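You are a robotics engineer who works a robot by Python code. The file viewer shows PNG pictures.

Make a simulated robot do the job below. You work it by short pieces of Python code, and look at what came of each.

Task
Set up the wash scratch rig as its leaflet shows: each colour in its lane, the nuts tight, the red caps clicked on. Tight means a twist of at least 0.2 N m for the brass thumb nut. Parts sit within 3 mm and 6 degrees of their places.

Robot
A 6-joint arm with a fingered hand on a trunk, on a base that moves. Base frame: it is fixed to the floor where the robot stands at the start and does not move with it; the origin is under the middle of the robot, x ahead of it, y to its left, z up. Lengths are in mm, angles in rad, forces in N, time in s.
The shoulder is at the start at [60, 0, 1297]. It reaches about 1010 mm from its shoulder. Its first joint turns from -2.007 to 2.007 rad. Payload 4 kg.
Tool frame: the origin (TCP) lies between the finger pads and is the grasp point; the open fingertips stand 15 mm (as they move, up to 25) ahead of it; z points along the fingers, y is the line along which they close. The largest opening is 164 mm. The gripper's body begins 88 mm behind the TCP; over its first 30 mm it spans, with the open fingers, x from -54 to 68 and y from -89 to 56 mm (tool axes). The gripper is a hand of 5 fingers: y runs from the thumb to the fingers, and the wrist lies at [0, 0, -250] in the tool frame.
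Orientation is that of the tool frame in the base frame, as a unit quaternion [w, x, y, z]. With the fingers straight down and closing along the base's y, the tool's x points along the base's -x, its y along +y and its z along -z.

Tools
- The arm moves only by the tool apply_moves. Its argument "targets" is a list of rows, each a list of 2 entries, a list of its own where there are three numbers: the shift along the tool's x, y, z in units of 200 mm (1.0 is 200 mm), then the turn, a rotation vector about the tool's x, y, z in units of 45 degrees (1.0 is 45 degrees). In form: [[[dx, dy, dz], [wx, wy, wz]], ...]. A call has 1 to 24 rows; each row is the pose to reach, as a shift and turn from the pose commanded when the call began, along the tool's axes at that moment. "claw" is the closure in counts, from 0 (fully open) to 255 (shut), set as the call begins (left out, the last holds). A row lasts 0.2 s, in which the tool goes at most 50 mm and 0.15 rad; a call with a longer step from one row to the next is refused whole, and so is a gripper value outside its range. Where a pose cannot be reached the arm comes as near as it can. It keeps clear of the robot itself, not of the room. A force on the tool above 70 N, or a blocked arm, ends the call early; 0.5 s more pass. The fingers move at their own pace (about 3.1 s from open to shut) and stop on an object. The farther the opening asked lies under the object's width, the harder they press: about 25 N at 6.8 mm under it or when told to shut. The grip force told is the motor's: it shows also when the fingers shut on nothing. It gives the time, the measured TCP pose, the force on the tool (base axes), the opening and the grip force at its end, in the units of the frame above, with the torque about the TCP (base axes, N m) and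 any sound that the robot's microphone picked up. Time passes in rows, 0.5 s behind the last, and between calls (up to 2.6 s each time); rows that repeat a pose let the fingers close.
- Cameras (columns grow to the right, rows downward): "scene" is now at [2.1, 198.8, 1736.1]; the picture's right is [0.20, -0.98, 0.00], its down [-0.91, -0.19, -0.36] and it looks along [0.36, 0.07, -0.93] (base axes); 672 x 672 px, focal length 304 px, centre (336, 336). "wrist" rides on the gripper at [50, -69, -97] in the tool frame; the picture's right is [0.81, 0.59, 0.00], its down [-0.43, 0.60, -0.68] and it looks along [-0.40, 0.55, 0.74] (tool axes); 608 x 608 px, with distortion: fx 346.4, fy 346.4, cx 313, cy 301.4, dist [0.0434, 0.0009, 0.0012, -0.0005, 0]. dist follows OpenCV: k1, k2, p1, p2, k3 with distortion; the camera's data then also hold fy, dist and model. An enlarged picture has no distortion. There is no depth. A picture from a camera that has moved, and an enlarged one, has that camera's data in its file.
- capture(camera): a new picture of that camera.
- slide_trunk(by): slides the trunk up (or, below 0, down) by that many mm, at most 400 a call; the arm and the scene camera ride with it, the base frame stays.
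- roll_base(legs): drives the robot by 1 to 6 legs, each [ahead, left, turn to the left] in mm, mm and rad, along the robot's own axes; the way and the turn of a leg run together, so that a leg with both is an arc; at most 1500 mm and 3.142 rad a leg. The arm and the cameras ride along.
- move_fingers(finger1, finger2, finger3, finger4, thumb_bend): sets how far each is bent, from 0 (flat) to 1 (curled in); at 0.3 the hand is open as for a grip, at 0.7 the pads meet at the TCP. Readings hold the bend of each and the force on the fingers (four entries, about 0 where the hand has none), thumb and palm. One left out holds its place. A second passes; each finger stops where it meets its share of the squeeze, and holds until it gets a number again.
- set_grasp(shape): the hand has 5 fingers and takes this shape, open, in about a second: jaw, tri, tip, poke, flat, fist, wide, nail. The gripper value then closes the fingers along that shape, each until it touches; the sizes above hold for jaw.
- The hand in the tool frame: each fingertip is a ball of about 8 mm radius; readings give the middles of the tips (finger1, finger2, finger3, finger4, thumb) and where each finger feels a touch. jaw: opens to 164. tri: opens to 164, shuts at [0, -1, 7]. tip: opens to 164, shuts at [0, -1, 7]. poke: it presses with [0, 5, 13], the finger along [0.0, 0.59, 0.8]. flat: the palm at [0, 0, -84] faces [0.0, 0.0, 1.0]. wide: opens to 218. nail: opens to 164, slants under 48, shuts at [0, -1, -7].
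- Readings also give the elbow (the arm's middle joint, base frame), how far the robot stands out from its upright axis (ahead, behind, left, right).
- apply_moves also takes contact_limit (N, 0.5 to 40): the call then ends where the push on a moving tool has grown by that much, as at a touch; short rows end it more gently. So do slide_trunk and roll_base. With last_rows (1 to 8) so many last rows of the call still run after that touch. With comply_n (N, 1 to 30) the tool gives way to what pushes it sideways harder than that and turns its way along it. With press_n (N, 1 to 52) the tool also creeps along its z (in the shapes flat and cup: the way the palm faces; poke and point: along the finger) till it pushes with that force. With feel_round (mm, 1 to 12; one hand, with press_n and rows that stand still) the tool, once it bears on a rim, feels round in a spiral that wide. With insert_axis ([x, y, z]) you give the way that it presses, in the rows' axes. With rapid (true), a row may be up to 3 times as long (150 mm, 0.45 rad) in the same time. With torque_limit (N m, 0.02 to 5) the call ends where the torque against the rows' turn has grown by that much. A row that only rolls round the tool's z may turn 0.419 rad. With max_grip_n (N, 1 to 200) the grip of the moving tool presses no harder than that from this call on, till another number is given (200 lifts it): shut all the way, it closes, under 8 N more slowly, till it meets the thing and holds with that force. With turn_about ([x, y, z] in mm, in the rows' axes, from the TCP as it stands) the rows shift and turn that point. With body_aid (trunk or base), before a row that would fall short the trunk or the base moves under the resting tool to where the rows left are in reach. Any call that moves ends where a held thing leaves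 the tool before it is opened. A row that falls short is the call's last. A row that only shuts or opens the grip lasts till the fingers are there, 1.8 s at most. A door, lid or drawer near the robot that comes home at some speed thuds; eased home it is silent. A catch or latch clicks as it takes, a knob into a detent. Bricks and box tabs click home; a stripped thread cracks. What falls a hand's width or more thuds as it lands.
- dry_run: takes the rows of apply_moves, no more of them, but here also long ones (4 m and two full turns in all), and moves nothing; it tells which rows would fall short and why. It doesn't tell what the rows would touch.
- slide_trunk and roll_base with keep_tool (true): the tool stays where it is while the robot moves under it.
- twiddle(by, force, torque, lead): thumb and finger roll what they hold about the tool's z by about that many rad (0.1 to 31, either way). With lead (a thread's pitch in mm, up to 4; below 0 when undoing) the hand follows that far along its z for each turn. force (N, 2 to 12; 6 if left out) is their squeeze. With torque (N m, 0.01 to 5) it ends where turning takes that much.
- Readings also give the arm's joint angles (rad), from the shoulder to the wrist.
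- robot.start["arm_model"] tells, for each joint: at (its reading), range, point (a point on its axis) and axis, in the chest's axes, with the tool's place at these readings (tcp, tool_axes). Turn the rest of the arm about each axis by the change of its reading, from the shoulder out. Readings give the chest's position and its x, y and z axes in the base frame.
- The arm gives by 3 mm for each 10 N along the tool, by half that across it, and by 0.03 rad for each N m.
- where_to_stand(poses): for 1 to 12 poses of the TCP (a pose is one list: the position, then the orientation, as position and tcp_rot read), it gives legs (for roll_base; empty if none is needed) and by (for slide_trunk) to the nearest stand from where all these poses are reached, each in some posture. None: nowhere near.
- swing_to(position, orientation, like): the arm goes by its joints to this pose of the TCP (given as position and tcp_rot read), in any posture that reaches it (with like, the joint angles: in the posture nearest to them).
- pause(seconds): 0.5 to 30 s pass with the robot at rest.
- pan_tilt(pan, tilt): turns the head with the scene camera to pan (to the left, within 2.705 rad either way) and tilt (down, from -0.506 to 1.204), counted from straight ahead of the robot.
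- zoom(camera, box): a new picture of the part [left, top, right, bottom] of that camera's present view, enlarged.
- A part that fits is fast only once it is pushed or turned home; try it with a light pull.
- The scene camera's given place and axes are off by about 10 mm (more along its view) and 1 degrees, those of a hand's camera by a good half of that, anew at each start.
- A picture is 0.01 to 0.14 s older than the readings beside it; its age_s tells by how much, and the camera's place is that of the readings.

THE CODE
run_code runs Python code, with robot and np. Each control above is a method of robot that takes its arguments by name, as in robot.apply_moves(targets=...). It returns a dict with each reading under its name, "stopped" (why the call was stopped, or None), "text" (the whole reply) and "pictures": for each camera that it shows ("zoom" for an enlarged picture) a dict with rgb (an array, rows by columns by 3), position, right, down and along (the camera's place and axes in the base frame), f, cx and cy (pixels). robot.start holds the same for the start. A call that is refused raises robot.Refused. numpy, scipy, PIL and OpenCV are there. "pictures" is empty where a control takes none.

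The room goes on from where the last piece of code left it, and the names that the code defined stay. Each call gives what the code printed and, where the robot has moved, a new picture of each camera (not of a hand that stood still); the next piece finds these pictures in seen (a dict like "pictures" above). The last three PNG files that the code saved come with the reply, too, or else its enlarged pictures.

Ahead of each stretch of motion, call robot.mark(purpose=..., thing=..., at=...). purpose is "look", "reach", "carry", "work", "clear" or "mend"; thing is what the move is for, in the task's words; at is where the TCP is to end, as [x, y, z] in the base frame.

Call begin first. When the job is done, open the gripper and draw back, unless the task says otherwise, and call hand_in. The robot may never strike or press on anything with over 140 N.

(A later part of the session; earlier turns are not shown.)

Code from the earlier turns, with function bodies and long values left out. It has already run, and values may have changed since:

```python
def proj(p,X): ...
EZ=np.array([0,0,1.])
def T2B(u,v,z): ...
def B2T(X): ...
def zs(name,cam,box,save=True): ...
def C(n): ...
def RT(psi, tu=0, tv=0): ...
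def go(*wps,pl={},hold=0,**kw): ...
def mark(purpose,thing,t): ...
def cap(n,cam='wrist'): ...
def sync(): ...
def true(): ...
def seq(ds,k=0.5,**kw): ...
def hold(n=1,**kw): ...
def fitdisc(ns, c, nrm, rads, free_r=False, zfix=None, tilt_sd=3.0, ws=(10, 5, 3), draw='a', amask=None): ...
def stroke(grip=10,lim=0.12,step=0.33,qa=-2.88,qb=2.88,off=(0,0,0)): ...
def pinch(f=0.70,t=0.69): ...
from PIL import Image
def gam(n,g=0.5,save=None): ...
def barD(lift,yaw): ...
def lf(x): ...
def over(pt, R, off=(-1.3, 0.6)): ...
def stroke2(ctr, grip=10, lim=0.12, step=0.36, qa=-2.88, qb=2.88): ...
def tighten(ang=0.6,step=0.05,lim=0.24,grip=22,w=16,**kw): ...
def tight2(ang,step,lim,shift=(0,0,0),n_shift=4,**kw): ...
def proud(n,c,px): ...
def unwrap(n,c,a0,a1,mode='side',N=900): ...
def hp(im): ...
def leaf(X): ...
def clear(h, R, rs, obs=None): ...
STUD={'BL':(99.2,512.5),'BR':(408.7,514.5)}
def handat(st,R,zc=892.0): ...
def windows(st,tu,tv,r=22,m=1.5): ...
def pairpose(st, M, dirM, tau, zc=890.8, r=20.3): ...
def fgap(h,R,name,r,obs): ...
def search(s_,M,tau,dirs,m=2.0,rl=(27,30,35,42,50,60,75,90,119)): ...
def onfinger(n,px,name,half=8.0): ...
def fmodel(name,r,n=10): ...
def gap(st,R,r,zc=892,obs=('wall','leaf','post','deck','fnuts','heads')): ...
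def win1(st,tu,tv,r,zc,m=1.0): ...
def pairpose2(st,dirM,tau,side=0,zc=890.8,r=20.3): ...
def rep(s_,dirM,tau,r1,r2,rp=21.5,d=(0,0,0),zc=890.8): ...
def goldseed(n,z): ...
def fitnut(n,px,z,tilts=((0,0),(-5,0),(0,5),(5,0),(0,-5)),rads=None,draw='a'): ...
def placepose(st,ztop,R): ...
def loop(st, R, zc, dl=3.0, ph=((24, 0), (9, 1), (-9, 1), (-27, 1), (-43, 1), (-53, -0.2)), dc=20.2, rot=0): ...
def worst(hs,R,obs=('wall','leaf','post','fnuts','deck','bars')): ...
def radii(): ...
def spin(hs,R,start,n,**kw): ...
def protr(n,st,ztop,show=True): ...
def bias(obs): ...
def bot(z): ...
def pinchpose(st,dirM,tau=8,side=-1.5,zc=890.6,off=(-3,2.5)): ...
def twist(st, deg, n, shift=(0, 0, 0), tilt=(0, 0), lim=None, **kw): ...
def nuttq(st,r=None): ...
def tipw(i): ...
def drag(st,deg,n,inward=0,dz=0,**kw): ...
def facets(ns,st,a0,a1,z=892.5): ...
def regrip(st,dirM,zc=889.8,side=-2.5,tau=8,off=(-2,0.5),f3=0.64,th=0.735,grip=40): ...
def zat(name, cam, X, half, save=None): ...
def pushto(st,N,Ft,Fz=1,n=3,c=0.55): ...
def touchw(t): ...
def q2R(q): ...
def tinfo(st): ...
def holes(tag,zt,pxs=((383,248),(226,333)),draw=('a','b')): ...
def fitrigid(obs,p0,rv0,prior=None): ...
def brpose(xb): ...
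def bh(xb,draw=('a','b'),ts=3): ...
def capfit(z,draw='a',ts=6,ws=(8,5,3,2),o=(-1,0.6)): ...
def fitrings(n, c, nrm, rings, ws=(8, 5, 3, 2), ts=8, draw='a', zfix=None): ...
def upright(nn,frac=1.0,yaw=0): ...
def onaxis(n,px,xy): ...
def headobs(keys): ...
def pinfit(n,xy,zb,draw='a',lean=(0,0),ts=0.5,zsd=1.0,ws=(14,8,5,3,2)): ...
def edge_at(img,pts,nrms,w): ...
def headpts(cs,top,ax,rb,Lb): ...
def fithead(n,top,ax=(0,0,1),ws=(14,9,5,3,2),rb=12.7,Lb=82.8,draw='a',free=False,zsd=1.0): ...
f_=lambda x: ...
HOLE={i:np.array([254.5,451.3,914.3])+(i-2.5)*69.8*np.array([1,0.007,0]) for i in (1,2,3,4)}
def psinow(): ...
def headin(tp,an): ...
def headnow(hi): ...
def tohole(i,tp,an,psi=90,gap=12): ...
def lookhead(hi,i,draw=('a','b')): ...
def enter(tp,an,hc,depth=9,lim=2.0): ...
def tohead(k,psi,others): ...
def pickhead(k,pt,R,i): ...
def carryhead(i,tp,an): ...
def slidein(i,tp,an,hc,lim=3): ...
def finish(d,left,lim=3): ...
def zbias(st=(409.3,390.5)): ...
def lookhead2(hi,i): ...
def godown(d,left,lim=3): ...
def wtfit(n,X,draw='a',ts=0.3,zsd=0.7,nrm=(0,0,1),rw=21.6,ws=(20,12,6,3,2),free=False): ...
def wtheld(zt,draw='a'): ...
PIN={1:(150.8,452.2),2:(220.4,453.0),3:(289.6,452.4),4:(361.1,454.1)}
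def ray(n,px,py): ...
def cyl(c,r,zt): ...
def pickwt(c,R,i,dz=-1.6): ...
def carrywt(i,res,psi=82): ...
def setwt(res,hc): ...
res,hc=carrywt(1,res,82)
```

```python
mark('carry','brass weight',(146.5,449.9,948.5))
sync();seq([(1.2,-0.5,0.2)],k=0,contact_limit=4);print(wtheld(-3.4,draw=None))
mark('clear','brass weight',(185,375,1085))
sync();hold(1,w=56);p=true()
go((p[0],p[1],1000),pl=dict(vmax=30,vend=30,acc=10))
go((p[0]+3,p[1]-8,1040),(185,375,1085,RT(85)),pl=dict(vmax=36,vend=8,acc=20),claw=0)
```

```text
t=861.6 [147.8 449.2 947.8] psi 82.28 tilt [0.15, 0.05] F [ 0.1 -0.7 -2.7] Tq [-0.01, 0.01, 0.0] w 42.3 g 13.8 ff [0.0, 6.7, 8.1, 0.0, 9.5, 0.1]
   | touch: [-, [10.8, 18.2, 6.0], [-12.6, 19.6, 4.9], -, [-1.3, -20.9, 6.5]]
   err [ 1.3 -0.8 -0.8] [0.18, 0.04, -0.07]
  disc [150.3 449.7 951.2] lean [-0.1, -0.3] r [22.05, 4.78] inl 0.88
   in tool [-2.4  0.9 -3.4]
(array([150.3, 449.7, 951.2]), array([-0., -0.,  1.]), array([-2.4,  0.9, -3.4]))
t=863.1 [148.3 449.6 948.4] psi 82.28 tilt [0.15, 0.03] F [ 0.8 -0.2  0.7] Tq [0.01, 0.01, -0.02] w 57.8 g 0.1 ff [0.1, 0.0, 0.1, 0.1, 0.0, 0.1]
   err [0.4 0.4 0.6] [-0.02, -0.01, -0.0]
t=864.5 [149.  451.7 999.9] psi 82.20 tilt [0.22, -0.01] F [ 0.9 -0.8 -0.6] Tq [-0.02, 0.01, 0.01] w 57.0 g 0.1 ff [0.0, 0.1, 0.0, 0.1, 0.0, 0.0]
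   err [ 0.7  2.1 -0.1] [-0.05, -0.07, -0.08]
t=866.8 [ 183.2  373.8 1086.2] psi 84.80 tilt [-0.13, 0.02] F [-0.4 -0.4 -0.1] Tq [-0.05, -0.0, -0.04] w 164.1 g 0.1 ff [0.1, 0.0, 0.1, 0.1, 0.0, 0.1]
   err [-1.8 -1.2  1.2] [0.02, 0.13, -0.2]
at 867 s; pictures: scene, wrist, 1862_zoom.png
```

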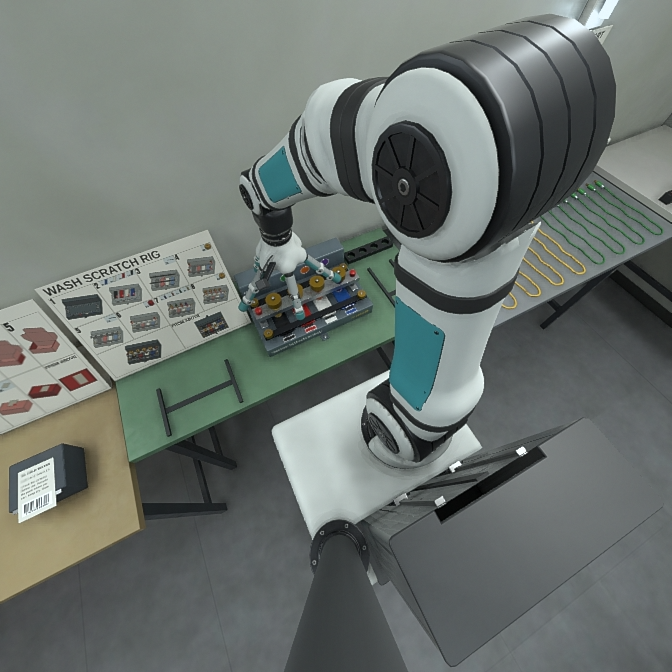

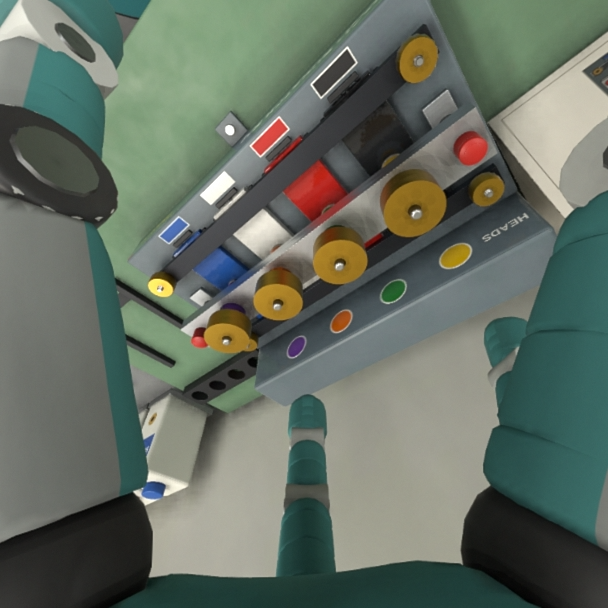

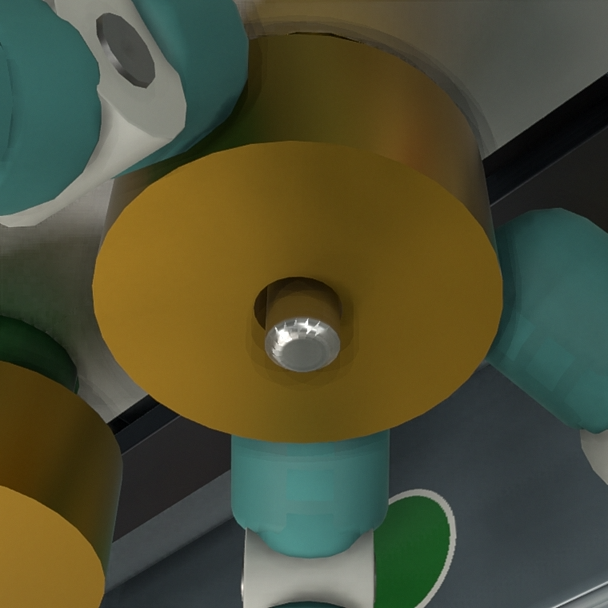

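```python
zs('s_0','scene',[30,225,260,385+70],True)
zs('s_1','scene',[240,245,380,385],True)
zs('w_5','wrist',[130,0,540,410],True)
```

```text
at 867 s; pictures: s_0.png, s_1.png, w_5.png
```

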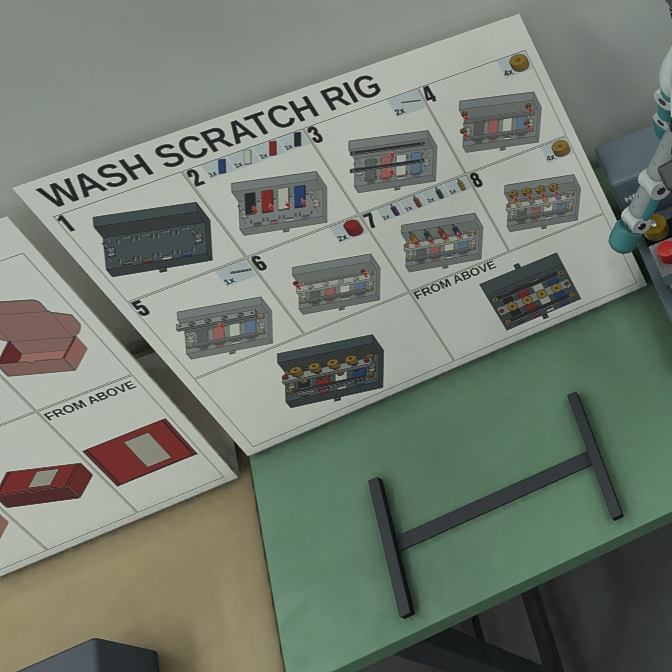

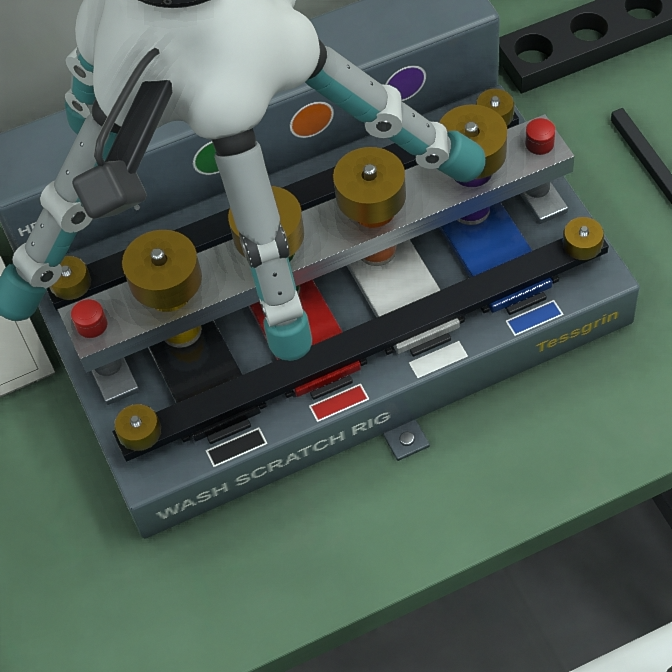

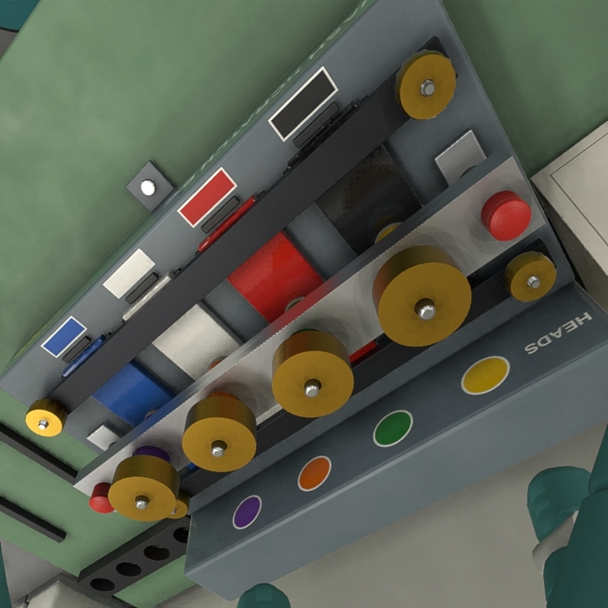

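```python
zs('s_2','scene',[115,320,175,380],True)
zs('s_3','scene',[183,296,241,354],True)
out=[]
for i in (1,2,3,4):
    X=(HOLE[i][0],HOLE[i][1],951.7);zat('w_0','wrist',X,45,False)
    cc,nn=fitdisc('w_0',T2B(*X),EZ,[22.05],zfix=(951.7,0.002),tilt_sd=2,ws=(30,20,12,6,3,2),draw='a');print(i,B2T(cc)-X)
    out.append(np.array(Image.open('a.png').resize((304,304))))
for nm,X in (('capL',(99.3,450.4,929.5)),):
    zat('w_0','wrist',X,40,False);cc,nn=fitdisc('w_0',T2B(*X),EZ,[9.47],zfix=(929.5,0.002),tilt_sd=0.1,ws=(20,12,6,3,2),draw=None);print(nm,B2T(cc)-X)
Image.fromarray(np.vstack([np.hstack(out[:2]),np.hstack(out[2:])])).save('a.png')
```

```text
disc [149.1 450.2 951.7] lean [-0.0, -0.2] r [22.05] inl 0.99
1 [-0.7 -0.4  0. ]
  disc [218.3 452.7 951.7] lean [-0.1, -0.1] r [22.05] inl 1.00
2 [-1.3  1.6  0. ]
  disc [287.7 451.6 951.7] lean [-0.0, -0.1] r [22.05] inl 1.00
3 [-1.7  0.   0. ]
  disc [360.2 453.8 951.7] lean [-0.0, -0.1] r [22.05] inl 1.00
4 [1.  1.8 0. ]
  disc [ 98.2 450.7 929.5] lean [-0.0, 2.9] r [9.47] inl 0.76
capL [-1.1  0.3  0. ]
at 867 s; pictures: s_2.png, s_3.png, a.png
```

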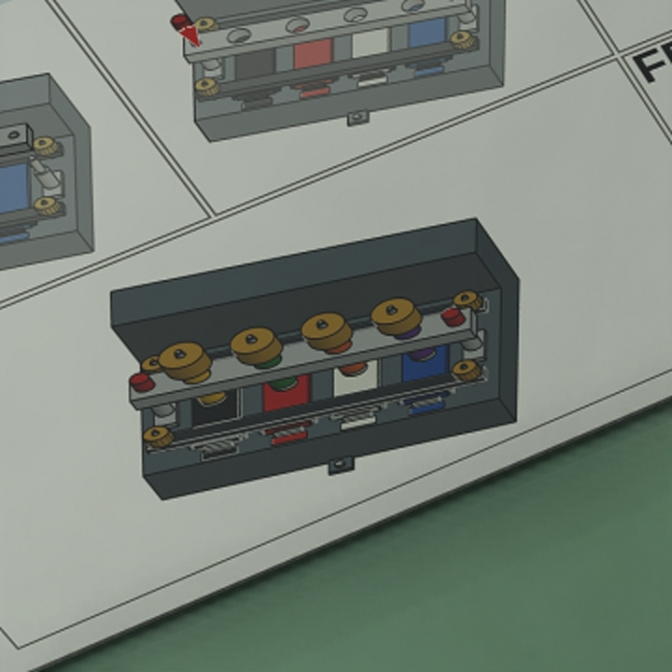

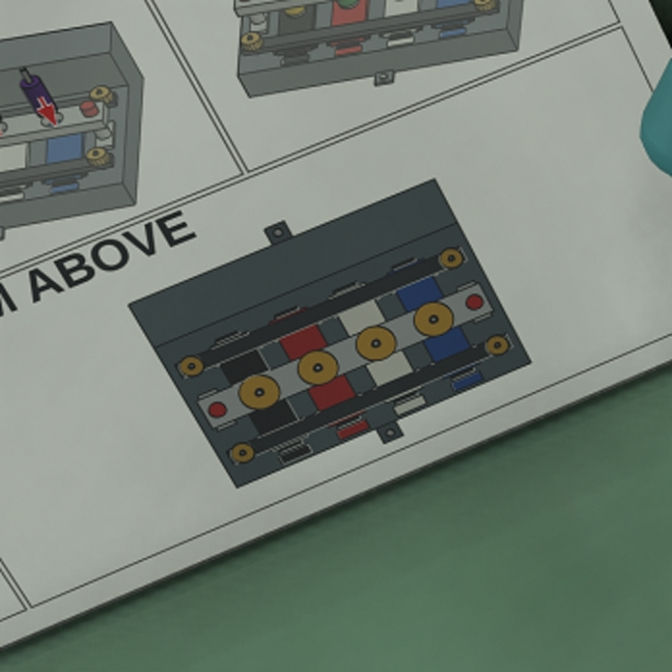

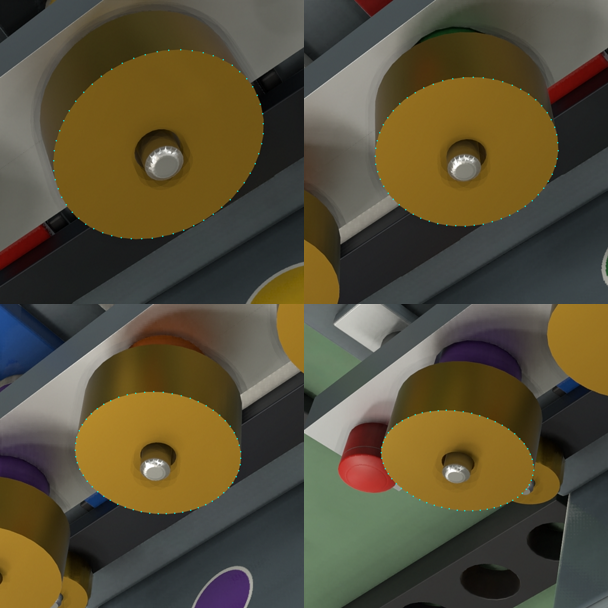

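```python
NUT={'FL':(99.5,388.4),'FR':(409.3,390.5),'BL':(99.2,512.5),'BR':(408.7,514.5)}
res_={}
def szoom(X,half=12):
    cap('sZ','scene');p=proj(C('sZ'),T2B(*X))[0];return zs('s_0','scene',[int(p[0]-half),int(p[1]-half),int(p[0]-half)+2*half,int(p[1]-half)+2*half],False)
out=[]
for nm,X,r_ in [(k,(*v,892.3),12.58) for k,v in NUT.items()]+[('w%d'%i,(254.4+70*(i-2.5),451.5+0.5*(i-2.5),951.7),22.05) for i in (1,3,4)]+[('capL',(99.3,450.4,929.5),9.47),('capR',(409.5,452.6,929.5),9.47)]:
    szoom(X,28);cc,nn=fitdisc('s_0',T2B(*X),EZ,[r_],zfix=(X[2],0.002),tilt_sd=0.05,ws=(24,14,8,4),draw='a');print(nm,'scene',B2T(cc)-X)
    out.append(np.array(Image.open('a.png').resize((400,400)))[80:320,80:320])
Image.fromarray(np.vstack([np.hstack(out[i:i+3]) for i in (0,3,6)])).save('b.png')
for k in ('FL','FR','BL'):
    X=(*NUT[k],892.3);zat('w_0','wrist',X,40,False);cc,nn=fitdisc('w_0',T2B(*X),EZ,[12.58],zfix=(892.3,0.002),tilt_sd=0.05,ws=(24,14,8,4,2),draw=None);print(k,'wrist',B2T(cc)-X)
```

```text
disc [ 99.8 389.1 892.3] lean [0.0, 0.0] r [12.58] inl 0.97
FL scene [ 0.3  0.7 -0. ]
  disc [409.6 390.9 892.3] lean [0.0, 0.0] r [12.58] inl 1.00
FR scene [ 0.3  0.4 -0. ]
  disc [ 98.9 513.5 892.3] lean [0.0, 0.0] r [12.58] inl 0.85
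BL scene [-0.3  1.  -0. ]
  disc [408.8 515.1 892.3] lean [0.0, 0.0] r [12.58] inl 0.91
BR scene [ 0.1  0.6 -0. ]
  disc [150.2 450.1 951.7] lean [0.0, 0.0] r [22.05] inl 0.95
w1 scene [ 0.8 -0.6 -0. ]
  disc [288.1 451.6 951.7] lean [0.0, 0.0] r [22.05] inl 0.99
w3 scene [-1.3 -0.2 -0. ]
  disc [360.  453.7 951.7] lean [-0.0, 0.0] r [22.05] inl 0.85
w4 scene [ 0.6  1.5 -0. ]
  disc [ 99.5 450.9 929.5] lean [-0.0, 0.0] r [9.47] inl 0.79
capL scene [ 0.2  0.5 -0. ]
  disc [409.  452.3 929.5] lean [0.0, 0.0] r [9.47] inl 0.84
capR scene [-0.5 -0.3 -0. ]
  disc [ 98.4 388.6 892.3] lean [0.0, 0.0] r [12.58] inl 0.96
FL wrist [-1.1  0.2 -0. ]
  disc [409.9 390.2 892.3] lean [0.0, 0.0] r [12.58] inl 1.00
FR wrist [ 0.6 -0.3 -0. ]
  disc [ 97.7 513.2 892.3] lean [0.0, 0.0] r [12.58] inl 0.99
BL wrist [-1.5  0.7 -0. ]
at 867 s; pictures: a.png, b.png
```

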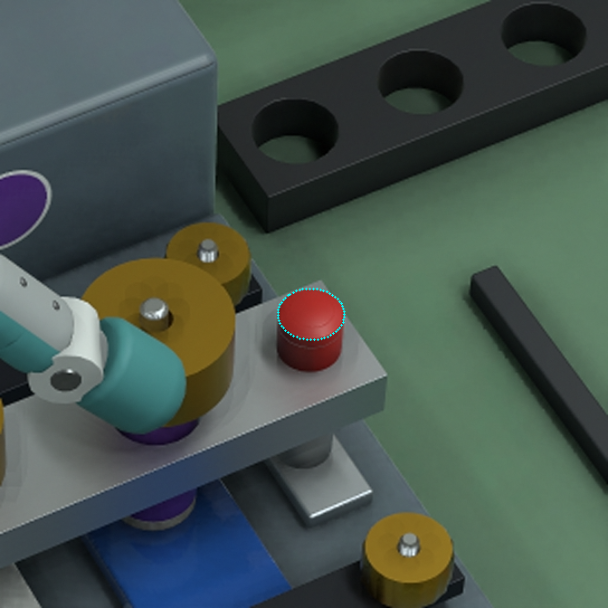

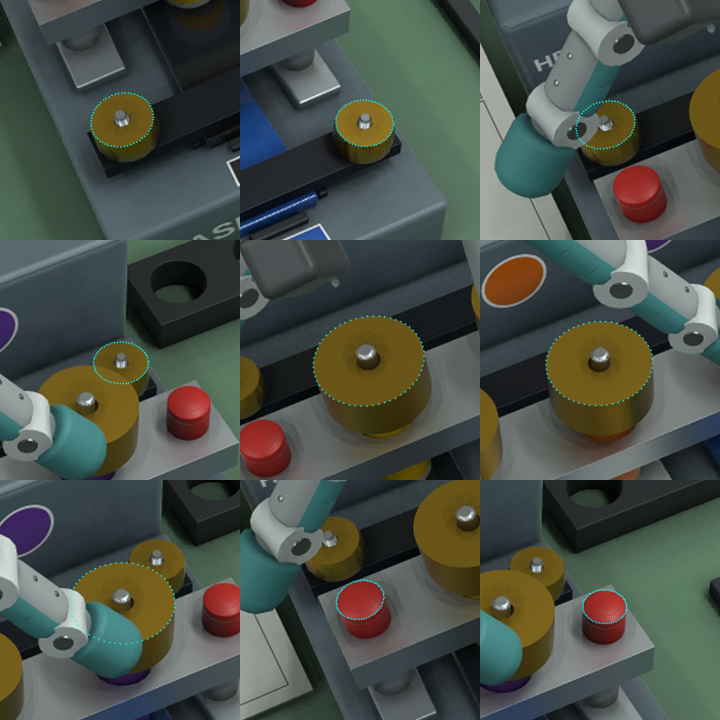

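Request:
hand_in()

```text
Handed in.
```

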